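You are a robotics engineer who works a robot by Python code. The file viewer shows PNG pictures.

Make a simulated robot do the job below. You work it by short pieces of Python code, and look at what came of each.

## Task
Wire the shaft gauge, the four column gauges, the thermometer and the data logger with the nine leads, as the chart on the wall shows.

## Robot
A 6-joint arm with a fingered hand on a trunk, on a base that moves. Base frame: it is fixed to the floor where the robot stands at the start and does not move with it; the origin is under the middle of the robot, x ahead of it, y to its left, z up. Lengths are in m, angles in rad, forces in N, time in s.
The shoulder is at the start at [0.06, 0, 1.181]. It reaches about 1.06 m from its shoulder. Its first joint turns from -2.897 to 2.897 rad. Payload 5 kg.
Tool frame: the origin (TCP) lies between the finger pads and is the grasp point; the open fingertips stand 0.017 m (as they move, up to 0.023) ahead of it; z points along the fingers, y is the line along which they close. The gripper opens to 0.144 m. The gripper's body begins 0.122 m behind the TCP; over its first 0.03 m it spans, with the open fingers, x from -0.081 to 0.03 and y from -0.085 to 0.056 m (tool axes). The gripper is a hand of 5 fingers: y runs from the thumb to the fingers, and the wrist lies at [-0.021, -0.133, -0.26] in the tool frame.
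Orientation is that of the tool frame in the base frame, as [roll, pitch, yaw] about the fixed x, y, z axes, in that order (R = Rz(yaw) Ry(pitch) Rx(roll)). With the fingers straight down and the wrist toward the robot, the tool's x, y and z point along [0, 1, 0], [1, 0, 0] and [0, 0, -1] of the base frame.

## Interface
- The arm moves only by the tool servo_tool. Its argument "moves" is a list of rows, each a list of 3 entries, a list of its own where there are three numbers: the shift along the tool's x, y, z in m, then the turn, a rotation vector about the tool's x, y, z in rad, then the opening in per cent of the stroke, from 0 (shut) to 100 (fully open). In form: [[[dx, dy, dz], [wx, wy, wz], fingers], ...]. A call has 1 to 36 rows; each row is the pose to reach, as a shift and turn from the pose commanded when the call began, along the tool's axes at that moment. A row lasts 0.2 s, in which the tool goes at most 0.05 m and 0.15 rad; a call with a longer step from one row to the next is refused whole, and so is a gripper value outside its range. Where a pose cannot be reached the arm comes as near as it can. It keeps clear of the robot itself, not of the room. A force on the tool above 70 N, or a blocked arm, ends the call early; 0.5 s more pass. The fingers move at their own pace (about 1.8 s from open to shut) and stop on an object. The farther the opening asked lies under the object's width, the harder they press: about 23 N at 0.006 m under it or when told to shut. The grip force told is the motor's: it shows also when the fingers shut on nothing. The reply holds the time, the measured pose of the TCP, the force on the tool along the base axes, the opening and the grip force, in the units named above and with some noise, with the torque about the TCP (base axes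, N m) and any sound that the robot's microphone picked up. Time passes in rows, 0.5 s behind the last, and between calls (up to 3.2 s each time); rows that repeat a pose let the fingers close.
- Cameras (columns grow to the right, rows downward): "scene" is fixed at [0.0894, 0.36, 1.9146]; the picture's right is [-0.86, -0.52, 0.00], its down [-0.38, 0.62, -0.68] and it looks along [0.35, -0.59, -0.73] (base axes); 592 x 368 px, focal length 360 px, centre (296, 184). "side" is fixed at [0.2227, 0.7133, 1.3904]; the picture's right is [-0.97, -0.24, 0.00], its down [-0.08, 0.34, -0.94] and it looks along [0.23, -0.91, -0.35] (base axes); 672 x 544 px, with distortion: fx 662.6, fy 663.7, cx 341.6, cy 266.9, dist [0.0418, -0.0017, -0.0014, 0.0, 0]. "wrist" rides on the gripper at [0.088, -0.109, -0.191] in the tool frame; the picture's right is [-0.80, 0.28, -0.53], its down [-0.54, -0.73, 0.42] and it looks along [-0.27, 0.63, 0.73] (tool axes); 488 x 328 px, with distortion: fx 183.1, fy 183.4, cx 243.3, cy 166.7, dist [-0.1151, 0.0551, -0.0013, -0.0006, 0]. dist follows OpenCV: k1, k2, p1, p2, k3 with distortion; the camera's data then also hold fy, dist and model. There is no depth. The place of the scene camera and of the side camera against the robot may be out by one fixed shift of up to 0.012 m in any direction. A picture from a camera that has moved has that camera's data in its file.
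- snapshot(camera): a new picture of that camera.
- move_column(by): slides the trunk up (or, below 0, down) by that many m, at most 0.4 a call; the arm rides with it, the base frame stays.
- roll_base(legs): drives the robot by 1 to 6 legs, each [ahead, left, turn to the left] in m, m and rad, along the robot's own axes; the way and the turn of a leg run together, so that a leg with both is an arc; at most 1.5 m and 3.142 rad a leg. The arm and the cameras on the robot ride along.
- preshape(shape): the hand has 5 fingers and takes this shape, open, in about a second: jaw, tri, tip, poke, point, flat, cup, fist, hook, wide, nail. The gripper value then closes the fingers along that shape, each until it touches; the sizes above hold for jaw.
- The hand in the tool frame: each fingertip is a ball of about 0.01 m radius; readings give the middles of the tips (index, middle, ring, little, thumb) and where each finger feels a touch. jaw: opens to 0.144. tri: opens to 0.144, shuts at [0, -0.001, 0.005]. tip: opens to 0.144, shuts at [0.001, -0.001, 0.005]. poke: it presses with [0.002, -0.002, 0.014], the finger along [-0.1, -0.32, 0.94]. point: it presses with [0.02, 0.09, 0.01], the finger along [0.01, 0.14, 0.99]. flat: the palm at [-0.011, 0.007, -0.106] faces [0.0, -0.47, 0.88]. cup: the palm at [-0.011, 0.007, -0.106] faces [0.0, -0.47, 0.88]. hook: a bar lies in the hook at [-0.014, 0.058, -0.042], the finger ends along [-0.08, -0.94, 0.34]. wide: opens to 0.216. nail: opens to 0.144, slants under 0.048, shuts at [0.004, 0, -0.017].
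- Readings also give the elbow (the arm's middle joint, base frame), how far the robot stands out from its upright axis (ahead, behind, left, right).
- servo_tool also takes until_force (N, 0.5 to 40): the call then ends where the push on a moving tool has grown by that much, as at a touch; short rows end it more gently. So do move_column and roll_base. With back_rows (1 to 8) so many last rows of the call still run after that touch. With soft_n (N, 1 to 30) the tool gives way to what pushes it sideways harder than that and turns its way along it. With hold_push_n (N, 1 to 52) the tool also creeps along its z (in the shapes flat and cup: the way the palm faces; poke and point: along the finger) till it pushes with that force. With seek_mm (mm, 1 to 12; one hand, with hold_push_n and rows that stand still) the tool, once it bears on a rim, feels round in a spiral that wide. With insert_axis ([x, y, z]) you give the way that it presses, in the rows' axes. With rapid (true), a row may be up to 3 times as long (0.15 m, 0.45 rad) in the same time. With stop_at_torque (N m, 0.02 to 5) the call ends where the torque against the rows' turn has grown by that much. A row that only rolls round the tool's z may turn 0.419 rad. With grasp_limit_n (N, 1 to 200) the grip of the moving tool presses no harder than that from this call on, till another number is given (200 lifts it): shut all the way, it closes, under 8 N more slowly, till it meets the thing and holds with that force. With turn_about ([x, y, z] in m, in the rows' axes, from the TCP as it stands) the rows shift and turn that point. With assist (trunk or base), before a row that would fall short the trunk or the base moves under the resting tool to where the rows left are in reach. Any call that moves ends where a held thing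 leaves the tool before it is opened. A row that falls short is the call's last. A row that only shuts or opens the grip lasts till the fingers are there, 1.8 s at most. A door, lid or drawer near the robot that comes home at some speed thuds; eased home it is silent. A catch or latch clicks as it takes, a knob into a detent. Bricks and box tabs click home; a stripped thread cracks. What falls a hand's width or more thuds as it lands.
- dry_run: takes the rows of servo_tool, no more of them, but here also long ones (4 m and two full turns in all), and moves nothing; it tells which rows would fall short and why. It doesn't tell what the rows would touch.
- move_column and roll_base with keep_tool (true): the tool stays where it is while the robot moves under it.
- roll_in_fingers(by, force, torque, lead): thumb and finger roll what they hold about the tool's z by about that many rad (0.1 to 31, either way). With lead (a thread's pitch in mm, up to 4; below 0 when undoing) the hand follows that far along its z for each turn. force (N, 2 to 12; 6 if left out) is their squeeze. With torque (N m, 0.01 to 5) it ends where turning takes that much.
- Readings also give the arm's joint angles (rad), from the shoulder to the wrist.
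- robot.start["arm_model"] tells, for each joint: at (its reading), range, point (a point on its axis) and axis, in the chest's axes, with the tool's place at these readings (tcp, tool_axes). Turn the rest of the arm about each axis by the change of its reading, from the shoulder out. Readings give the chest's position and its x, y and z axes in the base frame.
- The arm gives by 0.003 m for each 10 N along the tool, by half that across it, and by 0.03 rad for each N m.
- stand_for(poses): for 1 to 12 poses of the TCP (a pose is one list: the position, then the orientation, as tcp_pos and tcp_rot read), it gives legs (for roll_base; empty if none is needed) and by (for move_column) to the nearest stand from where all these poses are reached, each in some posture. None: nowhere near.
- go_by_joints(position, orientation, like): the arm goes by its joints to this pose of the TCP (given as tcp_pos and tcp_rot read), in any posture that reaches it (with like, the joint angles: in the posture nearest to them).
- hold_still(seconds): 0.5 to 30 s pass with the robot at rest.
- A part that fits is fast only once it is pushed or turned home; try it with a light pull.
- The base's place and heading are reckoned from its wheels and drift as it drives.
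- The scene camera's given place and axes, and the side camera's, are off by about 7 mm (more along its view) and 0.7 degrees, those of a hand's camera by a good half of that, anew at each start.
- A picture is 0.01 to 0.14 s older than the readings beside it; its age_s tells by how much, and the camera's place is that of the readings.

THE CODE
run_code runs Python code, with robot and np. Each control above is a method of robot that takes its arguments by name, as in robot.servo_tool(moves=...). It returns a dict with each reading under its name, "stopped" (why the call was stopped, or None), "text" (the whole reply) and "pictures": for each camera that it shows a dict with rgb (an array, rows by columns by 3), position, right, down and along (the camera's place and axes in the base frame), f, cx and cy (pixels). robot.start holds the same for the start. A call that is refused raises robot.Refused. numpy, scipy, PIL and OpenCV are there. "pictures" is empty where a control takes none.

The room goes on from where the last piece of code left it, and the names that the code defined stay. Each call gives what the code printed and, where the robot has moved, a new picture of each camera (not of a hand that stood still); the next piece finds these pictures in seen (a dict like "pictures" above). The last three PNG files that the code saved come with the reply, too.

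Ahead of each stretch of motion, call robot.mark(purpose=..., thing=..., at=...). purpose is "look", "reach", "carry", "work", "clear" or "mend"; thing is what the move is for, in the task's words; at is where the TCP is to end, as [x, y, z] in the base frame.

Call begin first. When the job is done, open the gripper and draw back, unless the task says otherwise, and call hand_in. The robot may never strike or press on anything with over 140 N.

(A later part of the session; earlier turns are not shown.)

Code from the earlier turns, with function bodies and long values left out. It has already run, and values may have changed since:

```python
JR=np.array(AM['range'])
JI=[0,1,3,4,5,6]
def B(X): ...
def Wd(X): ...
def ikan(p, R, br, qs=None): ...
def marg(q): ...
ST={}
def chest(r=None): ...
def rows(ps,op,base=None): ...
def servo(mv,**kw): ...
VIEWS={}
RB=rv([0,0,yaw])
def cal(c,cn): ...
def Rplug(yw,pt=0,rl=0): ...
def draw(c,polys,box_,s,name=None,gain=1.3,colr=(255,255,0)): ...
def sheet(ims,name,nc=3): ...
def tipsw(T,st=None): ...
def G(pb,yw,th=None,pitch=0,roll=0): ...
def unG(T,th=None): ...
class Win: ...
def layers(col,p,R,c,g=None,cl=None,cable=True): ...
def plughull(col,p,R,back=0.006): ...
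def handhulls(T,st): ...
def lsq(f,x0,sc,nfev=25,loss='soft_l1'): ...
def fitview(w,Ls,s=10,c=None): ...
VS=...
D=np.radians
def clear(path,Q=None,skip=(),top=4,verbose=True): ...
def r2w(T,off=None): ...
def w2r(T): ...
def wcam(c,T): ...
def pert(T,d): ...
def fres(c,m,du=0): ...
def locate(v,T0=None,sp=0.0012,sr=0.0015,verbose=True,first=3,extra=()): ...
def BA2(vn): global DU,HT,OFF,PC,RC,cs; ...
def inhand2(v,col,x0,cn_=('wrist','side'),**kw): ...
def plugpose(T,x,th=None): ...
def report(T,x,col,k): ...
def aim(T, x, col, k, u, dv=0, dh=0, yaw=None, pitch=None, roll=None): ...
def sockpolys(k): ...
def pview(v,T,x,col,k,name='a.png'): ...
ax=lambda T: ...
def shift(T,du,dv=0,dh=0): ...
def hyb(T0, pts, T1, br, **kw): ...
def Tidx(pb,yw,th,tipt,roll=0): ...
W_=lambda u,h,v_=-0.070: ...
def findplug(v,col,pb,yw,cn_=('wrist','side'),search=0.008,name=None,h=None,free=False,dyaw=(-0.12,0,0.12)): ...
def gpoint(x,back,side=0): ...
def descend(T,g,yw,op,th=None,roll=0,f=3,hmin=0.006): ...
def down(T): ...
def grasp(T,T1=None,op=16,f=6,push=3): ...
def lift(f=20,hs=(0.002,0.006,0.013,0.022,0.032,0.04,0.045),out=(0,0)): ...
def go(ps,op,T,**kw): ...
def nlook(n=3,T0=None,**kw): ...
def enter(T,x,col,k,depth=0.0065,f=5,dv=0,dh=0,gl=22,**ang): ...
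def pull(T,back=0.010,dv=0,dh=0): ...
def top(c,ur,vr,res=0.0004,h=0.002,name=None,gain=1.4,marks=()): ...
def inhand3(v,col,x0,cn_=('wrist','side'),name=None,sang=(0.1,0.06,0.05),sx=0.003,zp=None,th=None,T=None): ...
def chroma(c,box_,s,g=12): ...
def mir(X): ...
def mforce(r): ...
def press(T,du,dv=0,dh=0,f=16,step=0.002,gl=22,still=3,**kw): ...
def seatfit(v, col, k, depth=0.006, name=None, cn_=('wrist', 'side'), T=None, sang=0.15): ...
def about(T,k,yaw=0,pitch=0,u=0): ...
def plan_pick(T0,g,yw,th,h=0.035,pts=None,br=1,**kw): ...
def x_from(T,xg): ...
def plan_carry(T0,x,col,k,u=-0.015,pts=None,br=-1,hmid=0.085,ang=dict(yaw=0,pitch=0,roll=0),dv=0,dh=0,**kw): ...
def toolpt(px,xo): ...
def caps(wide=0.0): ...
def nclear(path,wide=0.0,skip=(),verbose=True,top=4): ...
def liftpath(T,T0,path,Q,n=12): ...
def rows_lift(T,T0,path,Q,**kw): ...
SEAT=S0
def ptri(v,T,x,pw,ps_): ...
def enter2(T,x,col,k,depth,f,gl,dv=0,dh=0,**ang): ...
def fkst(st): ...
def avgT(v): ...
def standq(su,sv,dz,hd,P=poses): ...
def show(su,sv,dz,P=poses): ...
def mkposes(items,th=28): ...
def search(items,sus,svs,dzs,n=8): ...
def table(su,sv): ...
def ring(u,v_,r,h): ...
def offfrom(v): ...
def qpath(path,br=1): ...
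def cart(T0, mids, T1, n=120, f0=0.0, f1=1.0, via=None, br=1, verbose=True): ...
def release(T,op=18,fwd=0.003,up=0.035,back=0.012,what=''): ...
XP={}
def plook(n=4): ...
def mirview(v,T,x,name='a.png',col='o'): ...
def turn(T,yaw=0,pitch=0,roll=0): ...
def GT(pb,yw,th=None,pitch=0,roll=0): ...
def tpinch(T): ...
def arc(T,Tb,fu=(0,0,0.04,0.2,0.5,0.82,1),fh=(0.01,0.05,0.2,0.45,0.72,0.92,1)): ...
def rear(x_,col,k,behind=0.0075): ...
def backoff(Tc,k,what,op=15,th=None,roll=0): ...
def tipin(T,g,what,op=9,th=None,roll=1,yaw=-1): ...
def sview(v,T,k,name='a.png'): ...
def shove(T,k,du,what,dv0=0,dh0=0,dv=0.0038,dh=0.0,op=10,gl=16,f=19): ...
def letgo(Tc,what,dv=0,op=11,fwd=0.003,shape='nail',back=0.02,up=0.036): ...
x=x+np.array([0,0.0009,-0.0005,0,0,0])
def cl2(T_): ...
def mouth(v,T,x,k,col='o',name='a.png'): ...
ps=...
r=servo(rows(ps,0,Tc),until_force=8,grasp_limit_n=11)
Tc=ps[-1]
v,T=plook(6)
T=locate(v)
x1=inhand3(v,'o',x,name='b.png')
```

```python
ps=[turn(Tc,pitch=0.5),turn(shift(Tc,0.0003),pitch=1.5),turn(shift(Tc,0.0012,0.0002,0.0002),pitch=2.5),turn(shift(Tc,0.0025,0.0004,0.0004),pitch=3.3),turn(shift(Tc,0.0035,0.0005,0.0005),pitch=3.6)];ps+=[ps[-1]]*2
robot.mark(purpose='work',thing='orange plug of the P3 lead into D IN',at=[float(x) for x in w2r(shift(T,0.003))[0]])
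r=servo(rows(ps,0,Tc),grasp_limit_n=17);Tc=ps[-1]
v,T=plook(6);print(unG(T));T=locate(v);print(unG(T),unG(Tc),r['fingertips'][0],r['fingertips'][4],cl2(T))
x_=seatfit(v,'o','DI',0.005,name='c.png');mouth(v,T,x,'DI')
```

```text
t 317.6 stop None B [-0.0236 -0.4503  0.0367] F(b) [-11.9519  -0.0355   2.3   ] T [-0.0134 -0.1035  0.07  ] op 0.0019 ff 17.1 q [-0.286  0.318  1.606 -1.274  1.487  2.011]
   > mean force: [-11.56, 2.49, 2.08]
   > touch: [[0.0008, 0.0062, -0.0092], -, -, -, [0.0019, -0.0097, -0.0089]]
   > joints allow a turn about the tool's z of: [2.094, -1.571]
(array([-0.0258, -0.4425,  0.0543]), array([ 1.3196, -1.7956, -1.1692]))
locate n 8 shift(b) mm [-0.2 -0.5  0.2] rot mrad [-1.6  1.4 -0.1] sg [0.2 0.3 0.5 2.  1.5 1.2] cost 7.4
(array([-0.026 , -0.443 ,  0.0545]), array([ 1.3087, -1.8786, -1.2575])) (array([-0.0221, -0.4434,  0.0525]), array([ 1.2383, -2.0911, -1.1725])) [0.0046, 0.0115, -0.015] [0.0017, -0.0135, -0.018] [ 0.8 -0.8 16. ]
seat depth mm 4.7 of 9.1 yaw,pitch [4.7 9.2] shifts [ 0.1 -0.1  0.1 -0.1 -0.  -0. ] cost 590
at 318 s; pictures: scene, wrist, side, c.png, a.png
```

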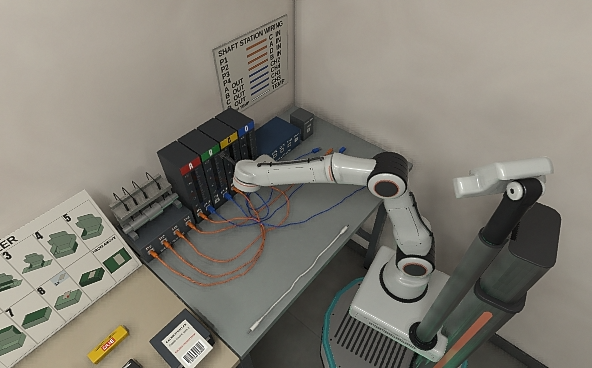

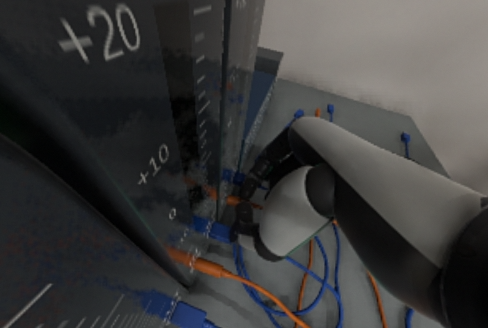

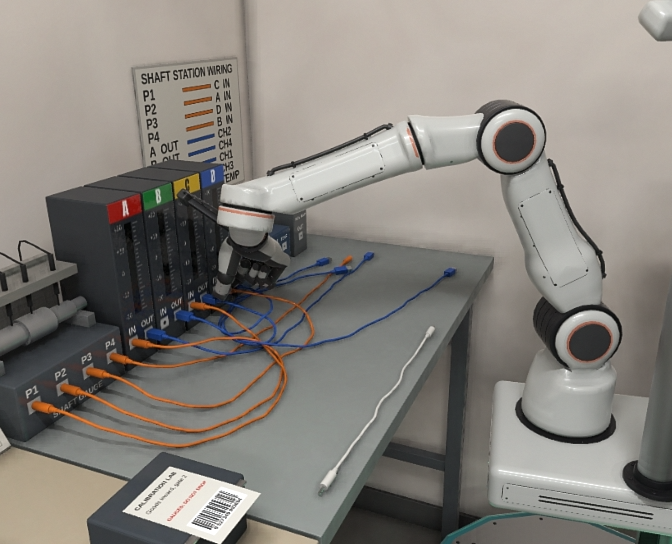

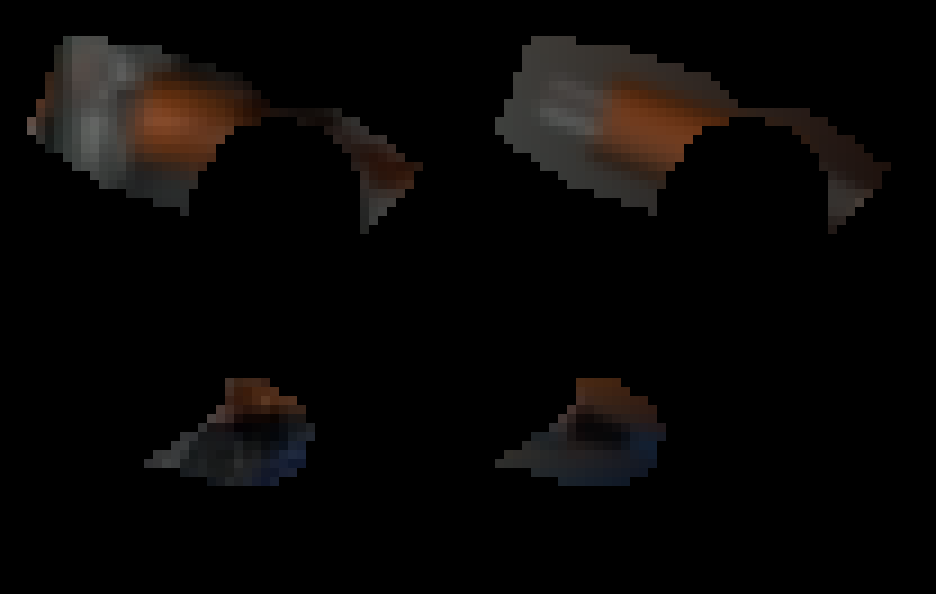

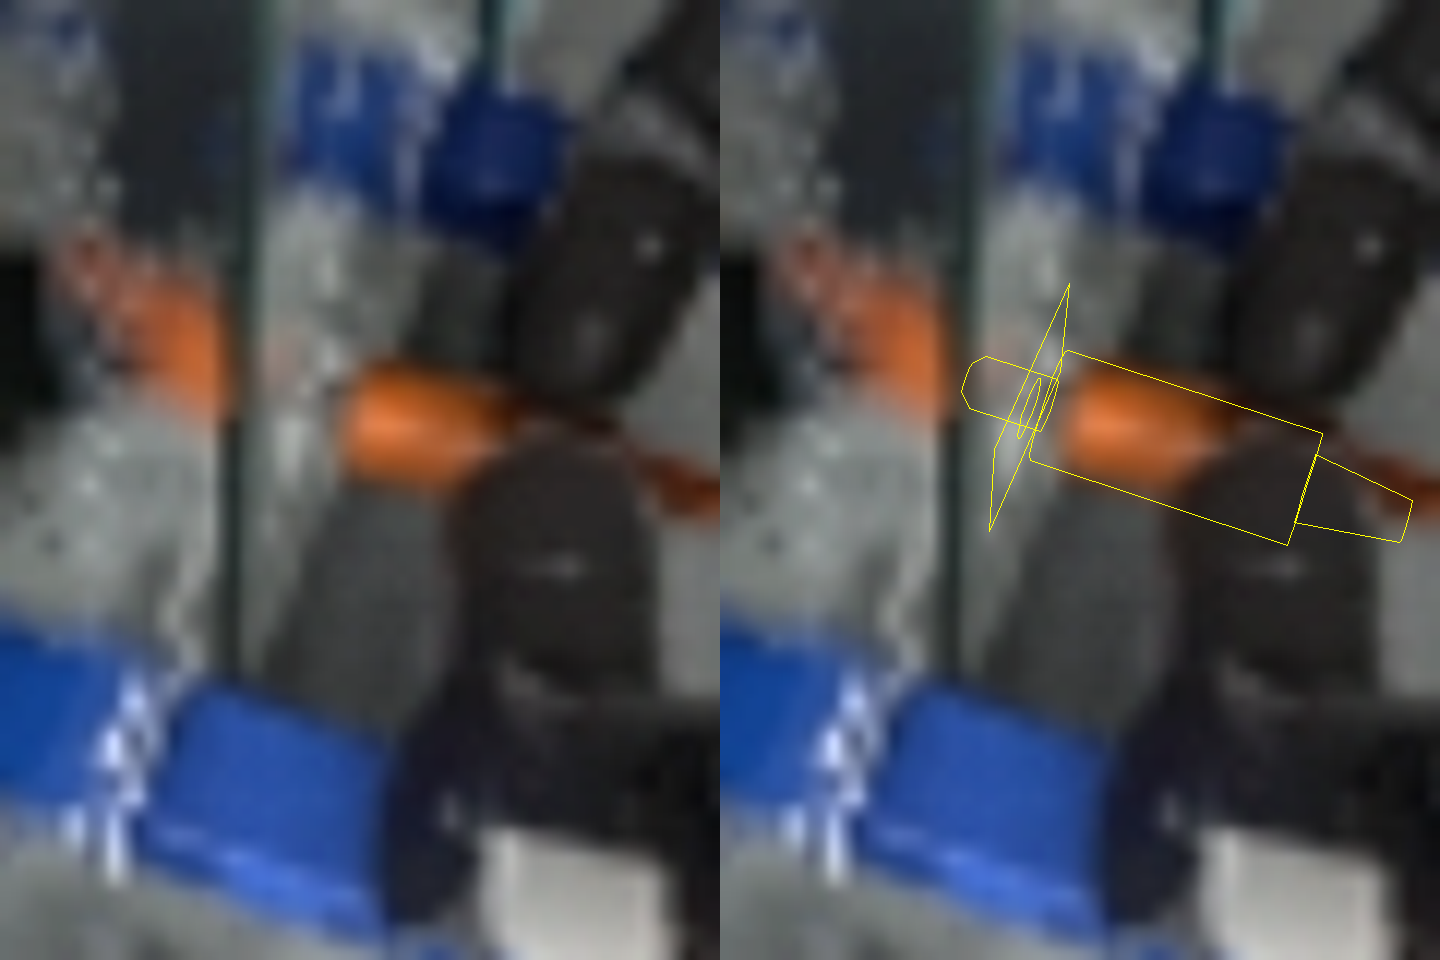

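```python
r=backoff(Tc,'DI','orange plug half in D IN, to grip it anew from behind')
v,T=nlook(4);print(tpinch(T));x_=seatfit(v,'o','DI',0.005,name='c.png');print(rear(x_,'o','DI',0.008));sview(v,T,'DI')
```

```text
t 319.5 stop None B [-0.0582 -0.4487  0.0763] F(b) [ 0.6892 -0.4949  0.7   ] T [0.0082 0.0115 0.    ] op 0.0224 ff 0.0 q [-0.323  0.202  1.663 -1.29   1.569  2.012]
   > joints allow a turn about the tool's z of: [1.92, -1.745]
locate n 21 shift(b) mm [-0.8  0.4  0.7] rot mrad [-2.1  2.1 -0.9] sg [0.1 0.1 0.3 1.3 1.1 0.9] cost 7.5
[-0.0531 -0.4406  0.0745]
seat depth mm 4.0 of 9.1 yaw,pitch [ 5.7 -1.8] shifts [-0.1  0.1 -0.   0.1 -0.1  0.3] cost 1522
[-0.0409 -0.4451  0.0453]
at 319 s; pictures: scene, wrist, side, c.png, a.png
```

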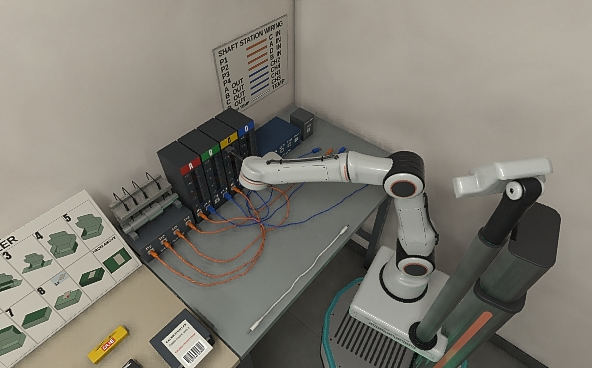

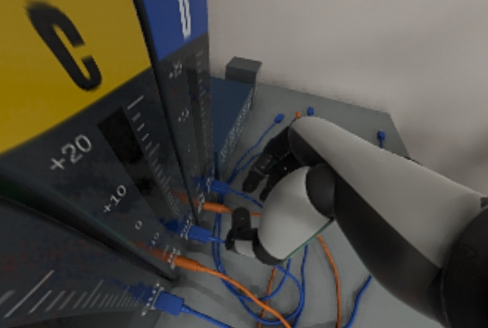

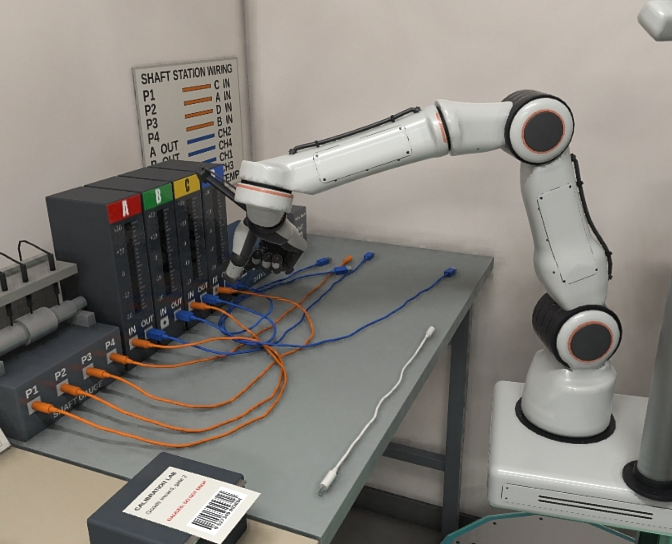

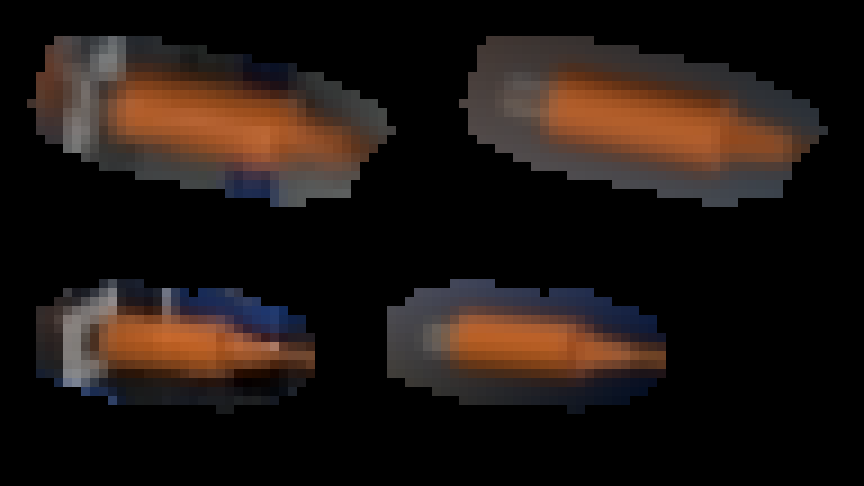

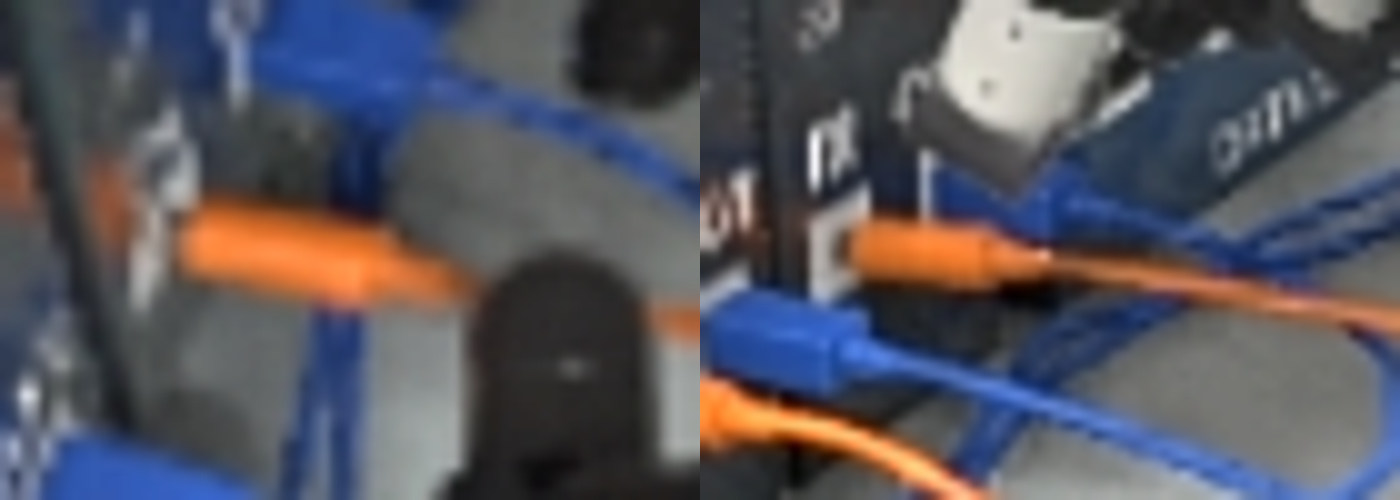

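```python
r,Tc=tipin(T,[-0.0415,-0.4442,0.0442],'rear of the orange plug in D IN',op=10,roll=-1,yaw=0)
v,T=nlook(4);print(tpinch(T),B(tipsw(T,v['st'])[[0,4]]));x2=seatfit(v,'o','DI',0.005,name='c.png');print(rear(x2,'o','DI',0.008));sview(v,T,'DI')
```

```text
t 320.4 stop None B [-0.0586 -0.4484  0.0765] F(b) [-0.0177 -0.5096 -1.    ] T [-0.0181 -0.0131  0.01  ] op 0.1315 ff 0.1 q [-0.323  0.204  1.663 -1.29   1.567  2.014]
t 323.3 stop None B [-0.0465 -0.453   0.046 ] F(b) [-0.2344 -1.6598 -0.4   ] T [-0.0115  0.0082  0.03  ] op 0.0156 ff 0.1 q [-0.309  0.248  1.688 -1.297  1.499  2.075]
   > joints allow a turn about the tool's z of: [1.92, -1.571]
locate n 16 shift(b) mm [-0.5  0.3 -0.6] rot mrad [-1.2  2.8 -0.1] sg [0.1 0.2 0.3 1.2 1.3 0.9] cost 6.9
[-0.0406 -0.4456  0.0435] [[-0.039  -0.4622  0.0443]
 [-0.0419 -0.4285  0.0435]]
seat depth mm 4.5 of 9.1 yaw,pitch [7.8 2. ] shifts [-0.1  0.  -0.   0.1  0.1  0.1] cost 1151
[-0.0402 -0.4465  0.0426]
at 323 s; pictures: scene, wrist, side, c.png, a.png
```

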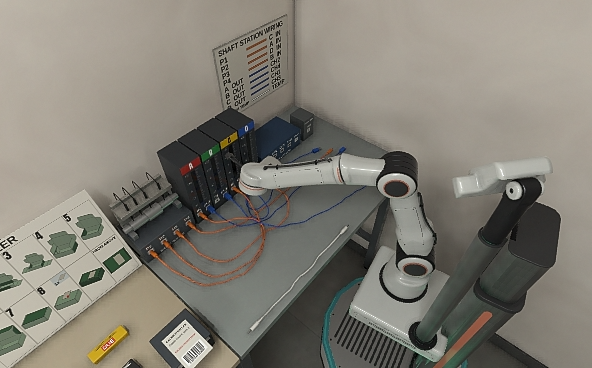

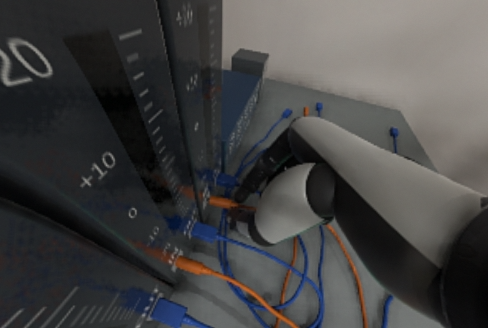

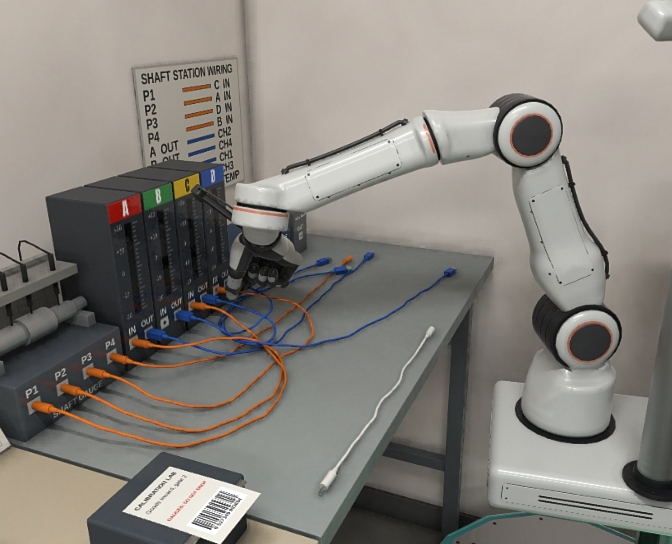

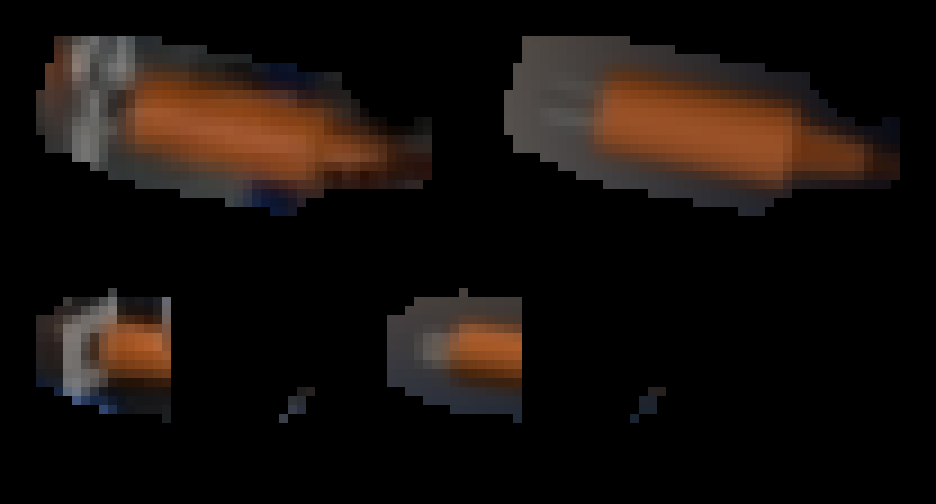

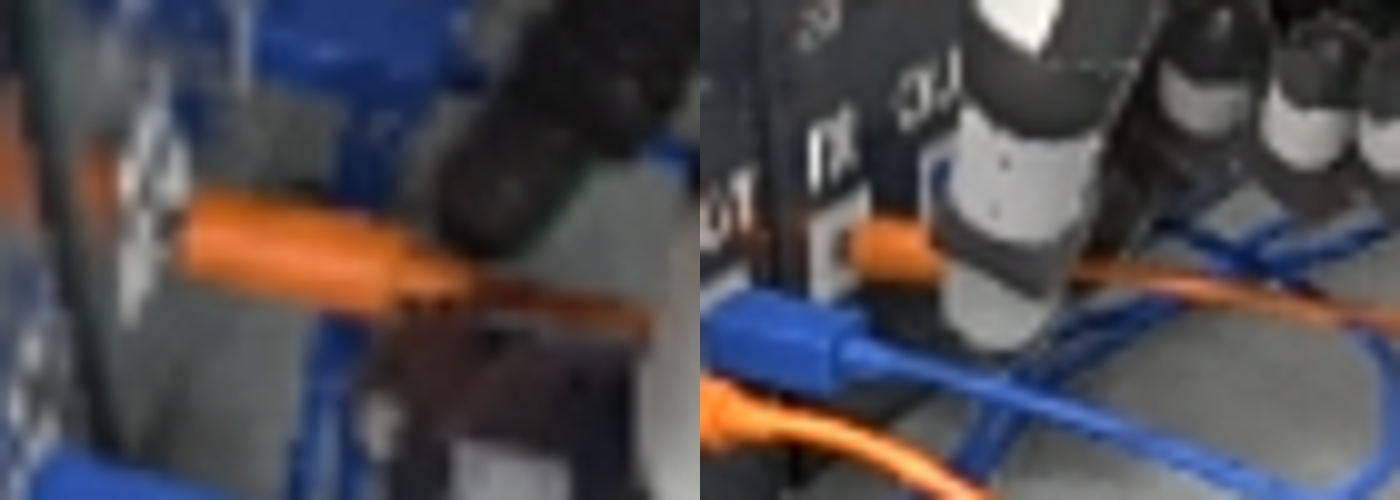

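```python
def shove2(T,du,what,dvs,dhs,dv=0.002,du0=0.0,dv0=0,dh0=0,op=10,gl=16,f=19):
    T1=shift(T,du0,dv0,dh0);T2=shift(T1,0.0005,dvs,dhs)
    ps=[T1,T1,T1,shift(T1,0,dvs*0.55,dhs*0.55),T2]+[shift(T2,du*a,dv*b,0) for a,b in ((0.22,0.4),(0.48,0.8),(0.76,1),(1,1),(1,1),(1,1))]
    robot.mark(purpose='work',thing=what,at=[float(x) for x in w2r(shift(T2,du-0.004,dv))[0]])
    r=servo(rows(ps,[op]+[0]*(len(ps)-1),T),until_force=f,grasp_limit_n=gl);print(r['fingertips'][0],r['fingertips'][4]);return r,ps[-1]
r,Tc=shove2(T,0.0108,'orange plug of the P3 lead into D IN',0.0048,0.0013,dh0=0.0003)
v,T=nlook(4);print(tpinch(T),tpinch(Tc),B(tipsw(T,v['st'])[[0,4]]));x2=seatfit(v,'o','DI',0.008,name='c.png');print(rear(x2,'o','DI',0.008));sview(v,T,'DI')
```

```text
t 326.1 stop None B [-0.0397 -0.4465  0.0477] F(b) [-13.9818  -3.1047  -0.9   ] T [-0.0262  0.0362 -0.16  ] op 0.0 ff 16.3 q [-0.314  0.281  1.641 -1.297  1.527  2.058]
   > mean force: [-13.47, -0.78, -0.66]
   > touch: [[0.0055, 0.006, 0.0067], -, -, -, [0.0012, -0.001, 0.0012]]
   > joints allow a turn about the tool's z of: [1.92, -1.571]
   > heard: snap
[0.0018, 0.0112, 0.0065] [-0.0012, -0.009, 0.0026]
locate n 14 shift(b) mm [-0.8  0.2 -0.1] rot mrad [-1.5  2.1 -0.8] sg [0.1 0.2 0.3 1.3 1.2 1. ] cost 7.1
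[-0.0341 -0.4388  0.0445] [-0.0293 -0.4388  0.0451] [[-0.0326 -0.451   0.0433]
 [-0.0368 -0.4307  0.0449]]
seat depth mm 8.7 of 9.1 yaw,pitch [-0.3 -5.9] shifts [ 0.1 -0.2  0.1 -0.2 -0.1 -0. ] cost 879
[-0.0362 -0.4408  0.0477]
at 326 s; pictures: scene, wrist, side, c.png, a.png
```

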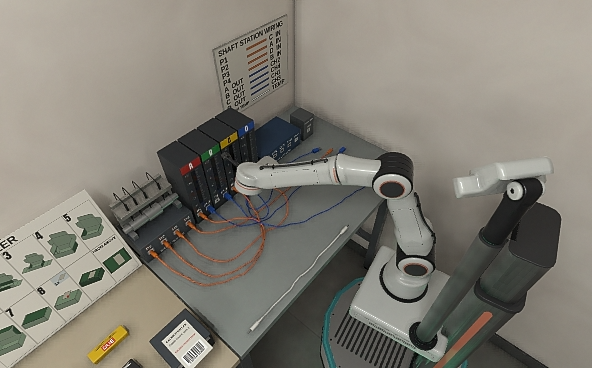

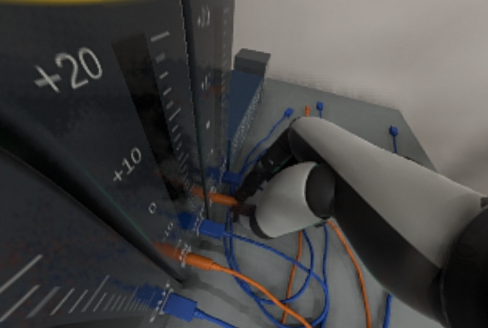

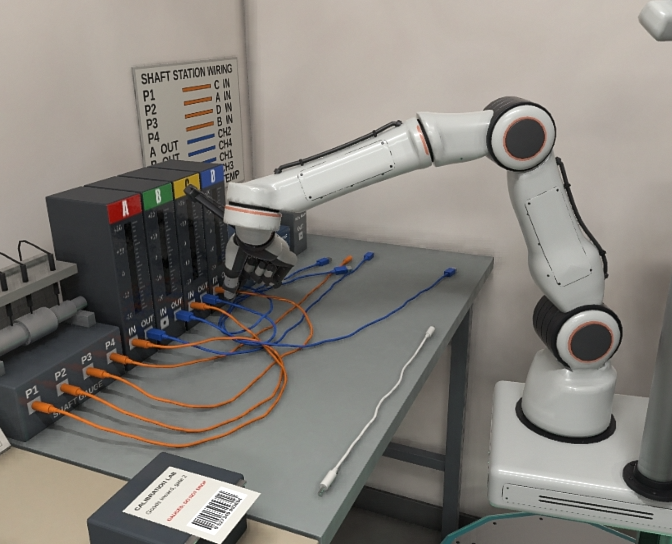

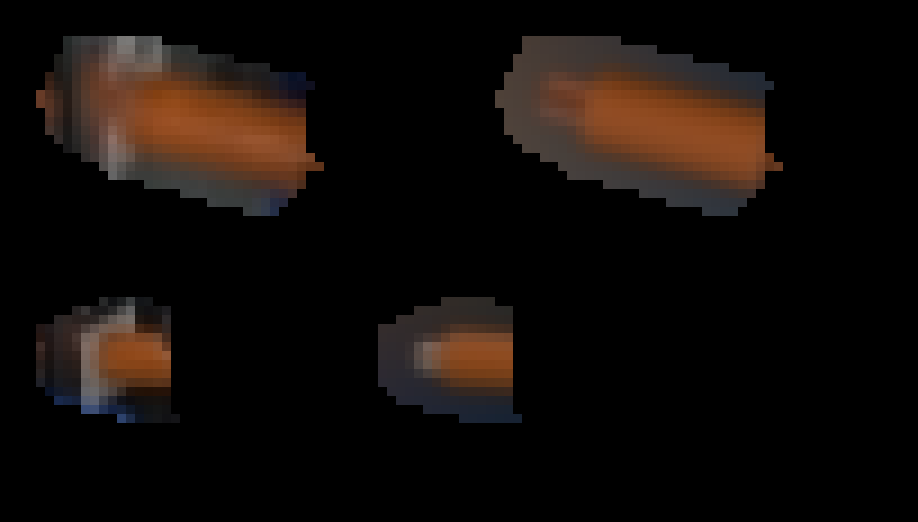

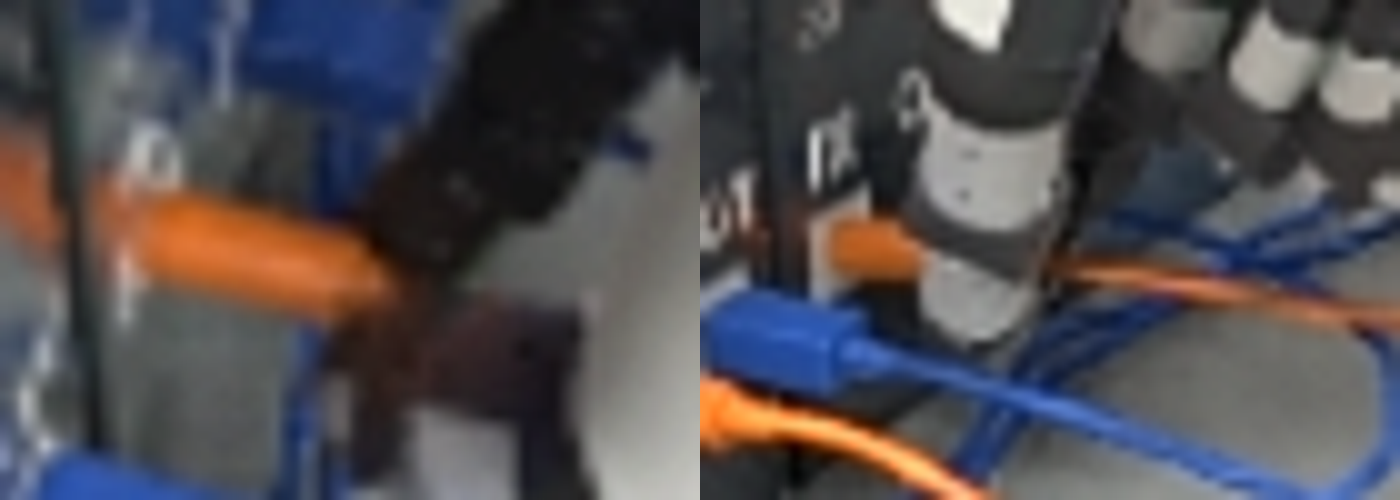

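```python
f_=pull(Tc,0.0095,-0.002,-0.0008);Tc=shift(Tc,-0.0095,-0.002,-0.0008);print(mforce(ST).round(1),ST['fingertips'][0],ST['fingertips'][4])
v,T=nlook(3);print(tpinch(T),tpinch(Tc));x2=seatfit(v,'o','DI',0.008)
if mforce(ST)[0]>2.5 and x2[0]>0.008:
    SEAT['DI']='o';letgo(Tc,'orange plug seated in D IN')
    v,T=nlook(4);print(unG(T))
    top(cal(v['side'],'side'),(-0.46,0.02),(0.05,-0.95),res=0.0008,name='a.png')
print(JR,JI)
```

```text
t 327.1 stop None B [-0.0419 -0.448   0.0469] F(b) [ 3.302  -0.9783  0.1   ] T [-0.0115  0.0082 -0.05  ] op 0.0 ff 15.5 q [-0.316  0.264  1.665 -1.299  1.511  2.072]
   > mean force: [2.81, -1.2, 0.07]
   > touch: [[0.0045, 0.0043, 0.0054], -, -, -, [0.0021, -0.0024, 0.0025]]
   > joints allow a turn about the tool's z of: [1.92, -1.571]
[ 3.  -0.7  0.1] [0.0029, 0.0113, 0.0063] [0.001, -0.01, 0.0048]
locate n 17 shift(b) mm [-0.4 -0.3  0.4] rot mrad [-3.4  2.3 -0.9] sg [0.1 0.2 0.3 1.6 1.2 0.9] cost 10.1
[-0.0362 -0.4402  0.0441] [-0.0388 -0.4408  0.0443]
seat depth mm 8.4 of 9.1 yaw,pitch [ 2.1 -5.3] shifts [ 0.1 -0.1  0.  -0.1 -0.1 -0. ] cost 885
t 328.9 stop None B [-0.0618 -0.4478  0.0837] F(b) [ 0.2783 -0.461  -0.1   ] T [ 0.0081 -0.0493  0.04  ] op 0.0152 ff 0.1 q [-0.333  0.194  1.665 -1.311  1.587  1.997]
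   > joints allow a turn about the tool's z of: [1.92, -5.411]
t 329.8 stop None B [-0.0617 -0.4478  0.0835] F(b) [0.9382 0.4579 0.1   ] T [-0.0032  0.0197  0.01  ] op 0.1316 ff 0.1 q [-0.332  0.194  1.665 -1.311  1.587  1.997]
locate n 23 shift(b) mm [ 0.  -0.   0.1] rot mrad [-1.2  2.8 -0.2] sg [0.1 0.1 0.3 1.1 1.3 0.9] cost 12.6
(array([-0.0643, -0.4398,  0.1005]), array([-0.2437,  0.0883, -1.1573]))
[[-2.8623  2.8623]
 [-1.4661  2.0595]
 [ 0.      0.    ]
 [ 0.0349  2.5656]
 [-2.8623  2.8623]
 [-2.8623  2.8623]
 [-3.002   3.002 ]] [0, 1, 3, 4, 5, 6]
at 330 s; pictures: scene, wrist, side, a.png
```

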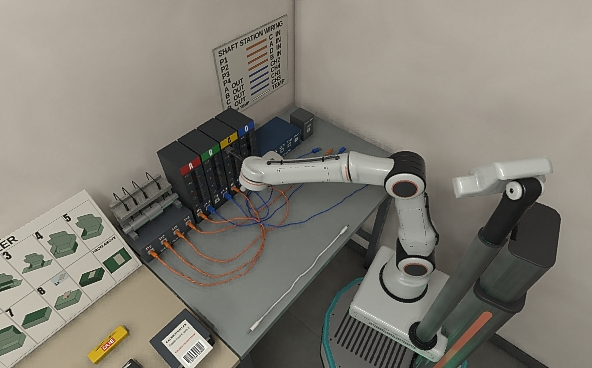

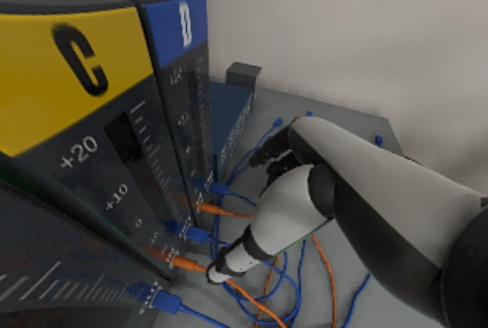

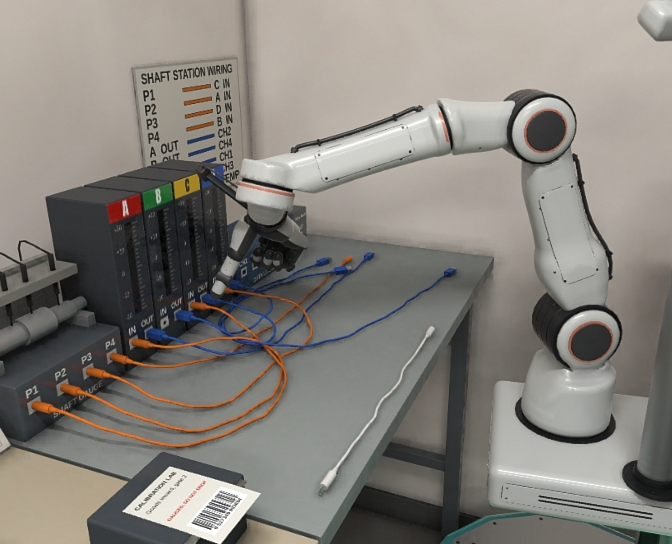

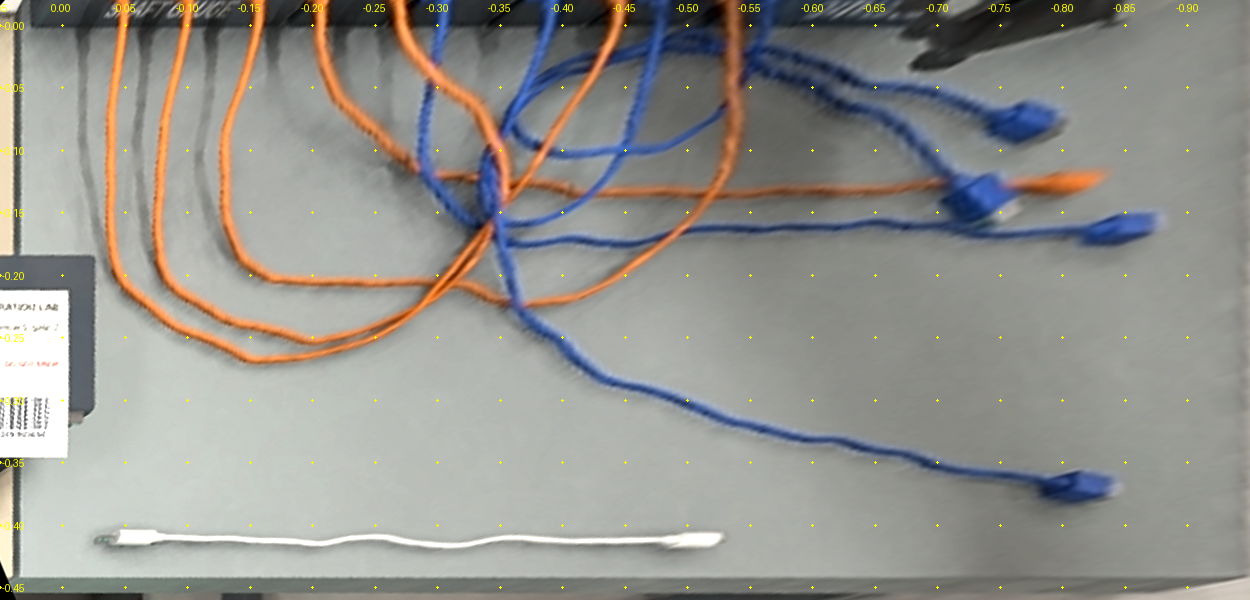

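```python
for k in ('DI','CI'): seatfit(v,'o',k,0.008)
print({k:(np.round(x_[[0,1,3]],4),np.round(np.degrees(x_[[2,4,5]]),1)) for k,x_ in XP.items()})
def ikdz(T_,dz,br=1):
    p_,R_=w2r(T_);c_,C_=chest();return ikan(C_.T@(p_-c_-[0,0,dz]),C_.T@R_,br,None)
P={'R2':G([*gpoint(XP['R2'],0.023),0.012],D(-133)),'R2hi':G([*gpoint(XP['R2'],0.023),0.06],D(-125)),'R3':G([*gpoint(XP['R3'],0.025),0.011],D(-93)),'R3hi':G([*gpoint(XP['R3'],0.025),0.06],D(-88)),'R4':G([*gpoint(XP['R4'],0.023),0.011],D(-92)),'R4hi':G([*gpoint(XP['R4'],0.023),0.06],D(-87)),'R1':G([*gpoint(XP['R1'],0.023),0.011],D(-110)),'R1hi':G([*gpoint(XP['R1'],0.023),0.06],D(-100)),
 'R8':G([-0.371,-0.795,0.011],D(-95)),'R9':G([-0.412,-0.49,0.011],D(-93)),'L9':G([-0.41,-0.065,0.011],D(87))}
for k in ('BI','CH1','CH2','CH3','CH4','TEMP','RT'): P[k]=G([-0.025,VS[k],0.051],0.)
for k,T_ in P.items():
    print(k,[(dz,round(marg(ikdz(T_,dz)),2)) for dz in (-0.05,0,0.06,0.12,0.18,0.24)],ikdz(T_,0).round(2) if ikdz(T_,0) is not None else None,[(a,round(d_,3)) for a,(d_,i) in clear([T_],top=12,verbose=False) if a[1]!='table'][:2])
```

```text
seat depth mm 8.2 of 9.1 yaw,pitch [ 1.  -4.1] shifts [-0.3  0.  -0.   0.4  0.   0.4] cost 1058
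seat depth mm 8.0 of 9.1 yaw,pitch [ 0.5 -1.9] shifts [-0.   0.4 -0.1  0.1 -0.1  1. ] cost 1792
{'R7': (array([-0.2941, -0.6127,  0.005 ]), array([-104.2,    0. ,    0. ])), 'R6': (array([-0.2452, -0.6729,  0.005 ]), array([-94.3,   0. ,   0. ])), 'R5': (array([-0.2143, -0.7322,  0.005 ]), array([-92.7,   0. ,   0. ])), 'R3': (array([-0.128 , -0.8069,  0.005 ]), array([-90.6,   0. ,   0. ])), 'R4': (array([-0.1642, -0.8494,  0.0042]), array([-89.6,   0. ,   0. ])), 'R1': (array([-0.0834, -0.7717,  0.0042]), array([-108.1,    0. ,    0. ])), 'R8': (array([-0.3809, -0.8646,  0.0042]), array([-90.4,   0. ,   0. ])), 'R2': (array([-0.1498, -0.7288,  0.009 ]), array([-131.2,   -1. ,   16.3]))}
R2 [(-0.05, -9), (0, -9), (0.06, -9), (0.12, 0.08), (0.18, 0.18), (0.24, 0.07)] None [(('flange', 'logger'), 0.025), (('tmcp', 'logger'), 0.057)]
R2hi [(-0.05, -9), (0, -9), (0.06, -9), (0.12, -0.17), (0.18, 0.23), (0.24, 0.2)] None [(('tmcp', 'logger'), 0.058), (('flange', 'logger'), 0.073)]
R3 [(-0.05, 0.08), (0, 0.33), (0.06, 0.53), (0.12, 0.48), (0.18, 0.37), (0.24, 0.28)] [ 0.32  0.73  0.    1.09 -1.51  2.53  2.16] [(('flange', 'logger'), 0.036), (('tmcp', 'logger'), 0.052)]
R3hi [(-0.05, -0.07), (0, 0.26), (0.06, 0.49), (0.12, 0.59), (0.18, 0.45), (0.24, 0.34)] [ 0.31  0.66  0.    1.08 -1.62  2.6   1.99] [(('tmcp', 'logger'), 0.057), (('tmcp', 'thermo'), 0.059)]
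R4 [(-0.05, 0.34), (0, 0.52), (0.06, 0.58), (0.12, 0.44), (0.18, 0.33), (0.24, 0.24)] [ 0.4   0.63  0.    1.25 -1.41  2.34  2.25] [(('flange', 'logger'), 0.062), (('flange', 'thermo'), 0.064)]
R4hi [(-0.05, 0.27), (0, 0.47), (0.06, 0.65), (0.12, 0.54), (0.18, 0.42), (0.24, 0.31)] [ 0.38  0.55  0.    1.25 -1.49  2.39  2.11] [(('tmcp', 'thermo'), 0.091), (('flange', 'thermo'), 0.099)]
R1 [(-0.05, -9), (0, -9), (0.06, -9), (0.12, -9), (0.18, 0.05), (0.24, 0.15)] None [(('tmcp', 'logger'), -0.004), (('tbase', 'logger'), 0.008)]
R1hi [(-0.05, -9), (0, -9), (0.06, -9), (0.12, -0.01), (0.18, 0.29), (0.24, 0.44)] None [(('tmcp', 'logger'), 0.011), (('ip', 'logger'), 0.013)]
R8 [(-0.05, 0.61), (0, 0.45), (0.06, 0.28), (0.12, 0.13), (0.18, -0.0), (0.24, -0.12)] [ 0.45  0.09  0.    2.02 -1.2   2.03  2.55] []
R9 [(-0.05, 0.2), (0, 0.02), (0.06, -0.14), (0.12, -0.03), (0.18, 0.07), (0.24, 0.14)] [-0.29  0.03  0.    2.08 -0.88  2.29  2.98] []
L9 [(-0.05, 0.39), (0, 0.31), (0.06, 0.24), (0.12, 0.2), (0.18, 0.03), (0.24, -0.04)] [-1.13 -0.13  0.    2.25 -1.18  0.74  2.02] []
BI [(-0.05, 0.81), (0, 0.91), (0.06, 0.85), (0.12, 0.72), (0.18, 0.6), (0.24, 0.49)] [-0.52  0.56  0.    1.26 -1.34  1.78  2.01] [(('thumb', 'cols'), 0.014), (('idx', 'cols'), 0.015)]
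CH1 [(-0.05, 0.89), (0, 0.81), (0.06, 0.73), (0.12, 0.64), (0.18, 0.47), (0.24, 0.31)] [-0.1   0.21  0.    1.76 -1.23  1.27  2.04] [(('thumb', 'logger'), 0.014), (('idx', 'logger'), 0.015)]
CH2 [(-0.05, 0.86), (0, 0.78), (0.06, 0.7), (0.12, 0.65), (0.18, 0.47), (0.24, 0.29)] [-0.01  0.18  0.    1.79 -1.21  1.19  2.02] [(('thumb', 'logger'), 0.014), (('idx', 'logger'), 0.015)]
CH3 [(-0.05, 0.84), (0, 0.76), (0.06, 0.68), (0.12, 0.63), (0.18, 0.47), (0.24, 0.28)] [ 0.08  0.17  0.    1.81 -1.19  1.11  1.98] [(('thumb', 'logger'), 0.014), (('idx', 'logger'), 0.015)]
CH4 [(-0.05, 0.83), (0, 0.75), (0.06, 0.68), (0.12, 0.62), (0.18, 0.48), (0.24, 0.28)] [ 0.17  0.17  0.    1.81 -1.16  1.03  1.94] [(('thumb', 'logger'), 0.014), (('idx', 'logger'), 0.015)]
TEMP [(-0.05, 0.84), (0, 0.76), (0.06, 0.68), (0.12, 0.63), (0.18, 0.5), (0.24, 0.28)] [ 0.26  0.17  0.    1.81 -1.12  0.95  1.89] [(('thumb', 'logger'), 0.014), (('idx', 'logger'), 0.015)]
RT [(-0.05, 0.9), (0, 0.81), (0.06, 0.74), (0.12, 0.69), (0.18, 0.55), (0.24, 0.3)] [ 0.43  0.22  0.    1.75 -1.04  0.82  1.77] [(('thumb', 'thermo'), 0.014), (('idx', 'thermo'), 0.015)]
at 330 s; pictures: none, as the robot has not moved
```

```python
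for k in list(VIEWS.keys())[-34:]:
    v_=VIEWS[k]
    if 'T' in v_: print(k,v_['st']['time'],unG(v_['T'])[0].round(3),unG(v_['T'])[1].round(0))
```

```text
v60 252.0 [-0.06  -0.359  0.089] [-1.  0.  0.]
v61 255.8 [-0.051 -0.363  0.066] [-1. -0.  1.]
v62 258.0 [-0.049 -0.362  0.062] [-1. -0.  1.]
v63 259.7 [-0.044 -0.36   0.065] [-1. -0.  1.]
v64 261.0 [-0.041 -0.357  0.065] [-2. -0.  1.]
v65 262.1 [-0.044 -0.358  0.065] [-1. -0.  1.]
v66 264.9 [-0.064 -0.36   0.101] [-1. -0.  1.]
v67 268.9 [-0.242 -0.653  0.03 ] [-100.   -0.    0.]
v68 271.3 [-0.241 -0.652  0.01 ] [-96.  -0.  -0.]
v69 272.8 [-0.241 -0.649  0.01 ] [-96.  -0.   0.]
v70 277.7 [-0.049 -0.199  0.051] [-1. -2. -0.]
v71 279.7 [-0.033 -0.201  0.054] [-2. -3. -0.]
v72 279.7 [-0.033 -0.201  0.054] [-2. -3. -0.]
v73 281.0 [-0.033 -0.202  0.052] [-3. -3. -0.]
v74 282.5 [-0.029 -0.201  0.055] [-4. -7. -0.]
v75 284.0 [-0.024 -0.202  0.054] [-4. -7. -0.]
v76 285.9 [-0.059 -0.201  0.091] [-1.  0.  0.]
v77 289.8 [-0.05  -0.202  0.065] [-1. -0.  1.]
v78 292.7 [-0.043 -0.199  0.065] [-2. -1.  1.]
v79 293.8 [-0.046 -0.202  0.065] [-1. -0.  1.]
v80 296.4 [-0.065 -0.202  0.1  ] [-1. -0.  1.]
v81 301.9 [-0.21  -0.711  0.03 ] [-95.  -0.  -0.]
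v82 304.4 [-0.211 -0.707  0.011] [-88.  -0.   0.]
v83 306.2 [-0.212 -0.71   0.01 ] [-89.  -0.   0.]
v84 311.3 [-0.047 -0.44   0.051] [-0. -1.  0.]
v85 312.9 [-0.035 -0.444  0.052] [ 1. -6. -1.]
v86 314.5 [-0.03  -0.444  0.055] [ 1. -6. -1.]
v87 315.9 [-0.027 -0.444  0.054] [ 1. -6. -1.]
v88 317.6 [-0.026 -0.443  0.055] [ 1. -2. -1.]
v89 319.5 [-0.062 -0.44   0.094] [-1.  0. -0.]
v90 323.3 [-0.049 -0.445  0.063] [-0.  0. -1.]
v91 326.1 [-0.043 -0.438  0.064] [-1. -0. -1.]
v92 327.1 [-0.045 -0.44   0.064] [-0.  0. -1.]
v93 329.8 [-0.064 -0.44   0.101] [-0.  0. -1.]
at 330 s; pictures: none, as the robot has not moved
```

```python
def multifit(obs,col,x,name=None,sh=0.001,it_=3):
    # obs: list of (view key, camera, shift sigma)
    CC=[(wcam(VIEWS[k]['wrist'],VIEWS[k]['T']) if cn=='wrist' else cal(VIEWS[k][cn],cn),handhulls(VIEWS[k]['T'],VIEWS[k]['st']) if cn=='wrist' else [],s) for k,cn,s in obs]
    pl=lambda y,i:(Wd([y[0],y[1],y[3]])+y[6+3*i:9+3*i],Rplug(y[2],y[4],y[5]));y=np.r_[x,np.zeros(3*len(obs))]
    for it in range(it_):
        ws=[]
        for i,(c,hh,s) in enumerate(CC):
            p,R=pl(y,i);w=Win(c,plughull(col,p,R),3.0,hh,1.0);ws.append((w,(c['position']-p)@R,s))
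        f=lambda y:np.concatenate([w.res(layers(col,*pl(y,i),w.c,cl=cl)) for i,(w,cl,s) in enumerate(ws)]+[np.repeat(y[6+3*i:9+3*i]/s,9) for i,(w,cl,s) in enumerate(ws)])
        y,sg,c_=lsq(f,y,[0.001,0.001,0.03,0.001,0.03,0.03]+[0.001]*(3*len(obs)))
    if name: sheet([fitview(w,layers(col,*pl(y,i),w.c,cl=cl),7) for i,(w,cl,s) in enumerate(ws)],name,2)
    print('front',y[[0,1,3]].round(4),'ypr',np.degrees(y[[2,4,5]]).round(1),'shifts',(y[6:].reshape(-1,3)@RB*1000).round(1).tolist(),round(c_));return y[:6]
xr2=multifit([('v67','wrist',0.0015),('v68','wrist',0.0015),('v81','wrist',0.0015),('v82','wrist',0.0015),('v93','side',0.0007),('v93','scene',0.001)],'b',XP['R2'],name='a.png')
top(wcam(VIEWS['v82']['wrist'],VIEWS['v82']['T']),(-0.18,-0.09),(-0.66,-0.77),res=0.00015,h=0.001,name='b.png',gain=2.2)
```

```text
front [-0.1509 -0.7291  0.0065] ypr [-131.8   -3.6   15.9] shifts [[0.6, 0.3, -0.2], [0.0, 0.1, -0.3], [0.5, 0.3, 0.3], [-0.1, 0.9, 0.2], [-2.0, -0.3, -0.7], [1.3, -0.3, 6.7]] 3242
at 330 s; pictures: a.png, b.png
```

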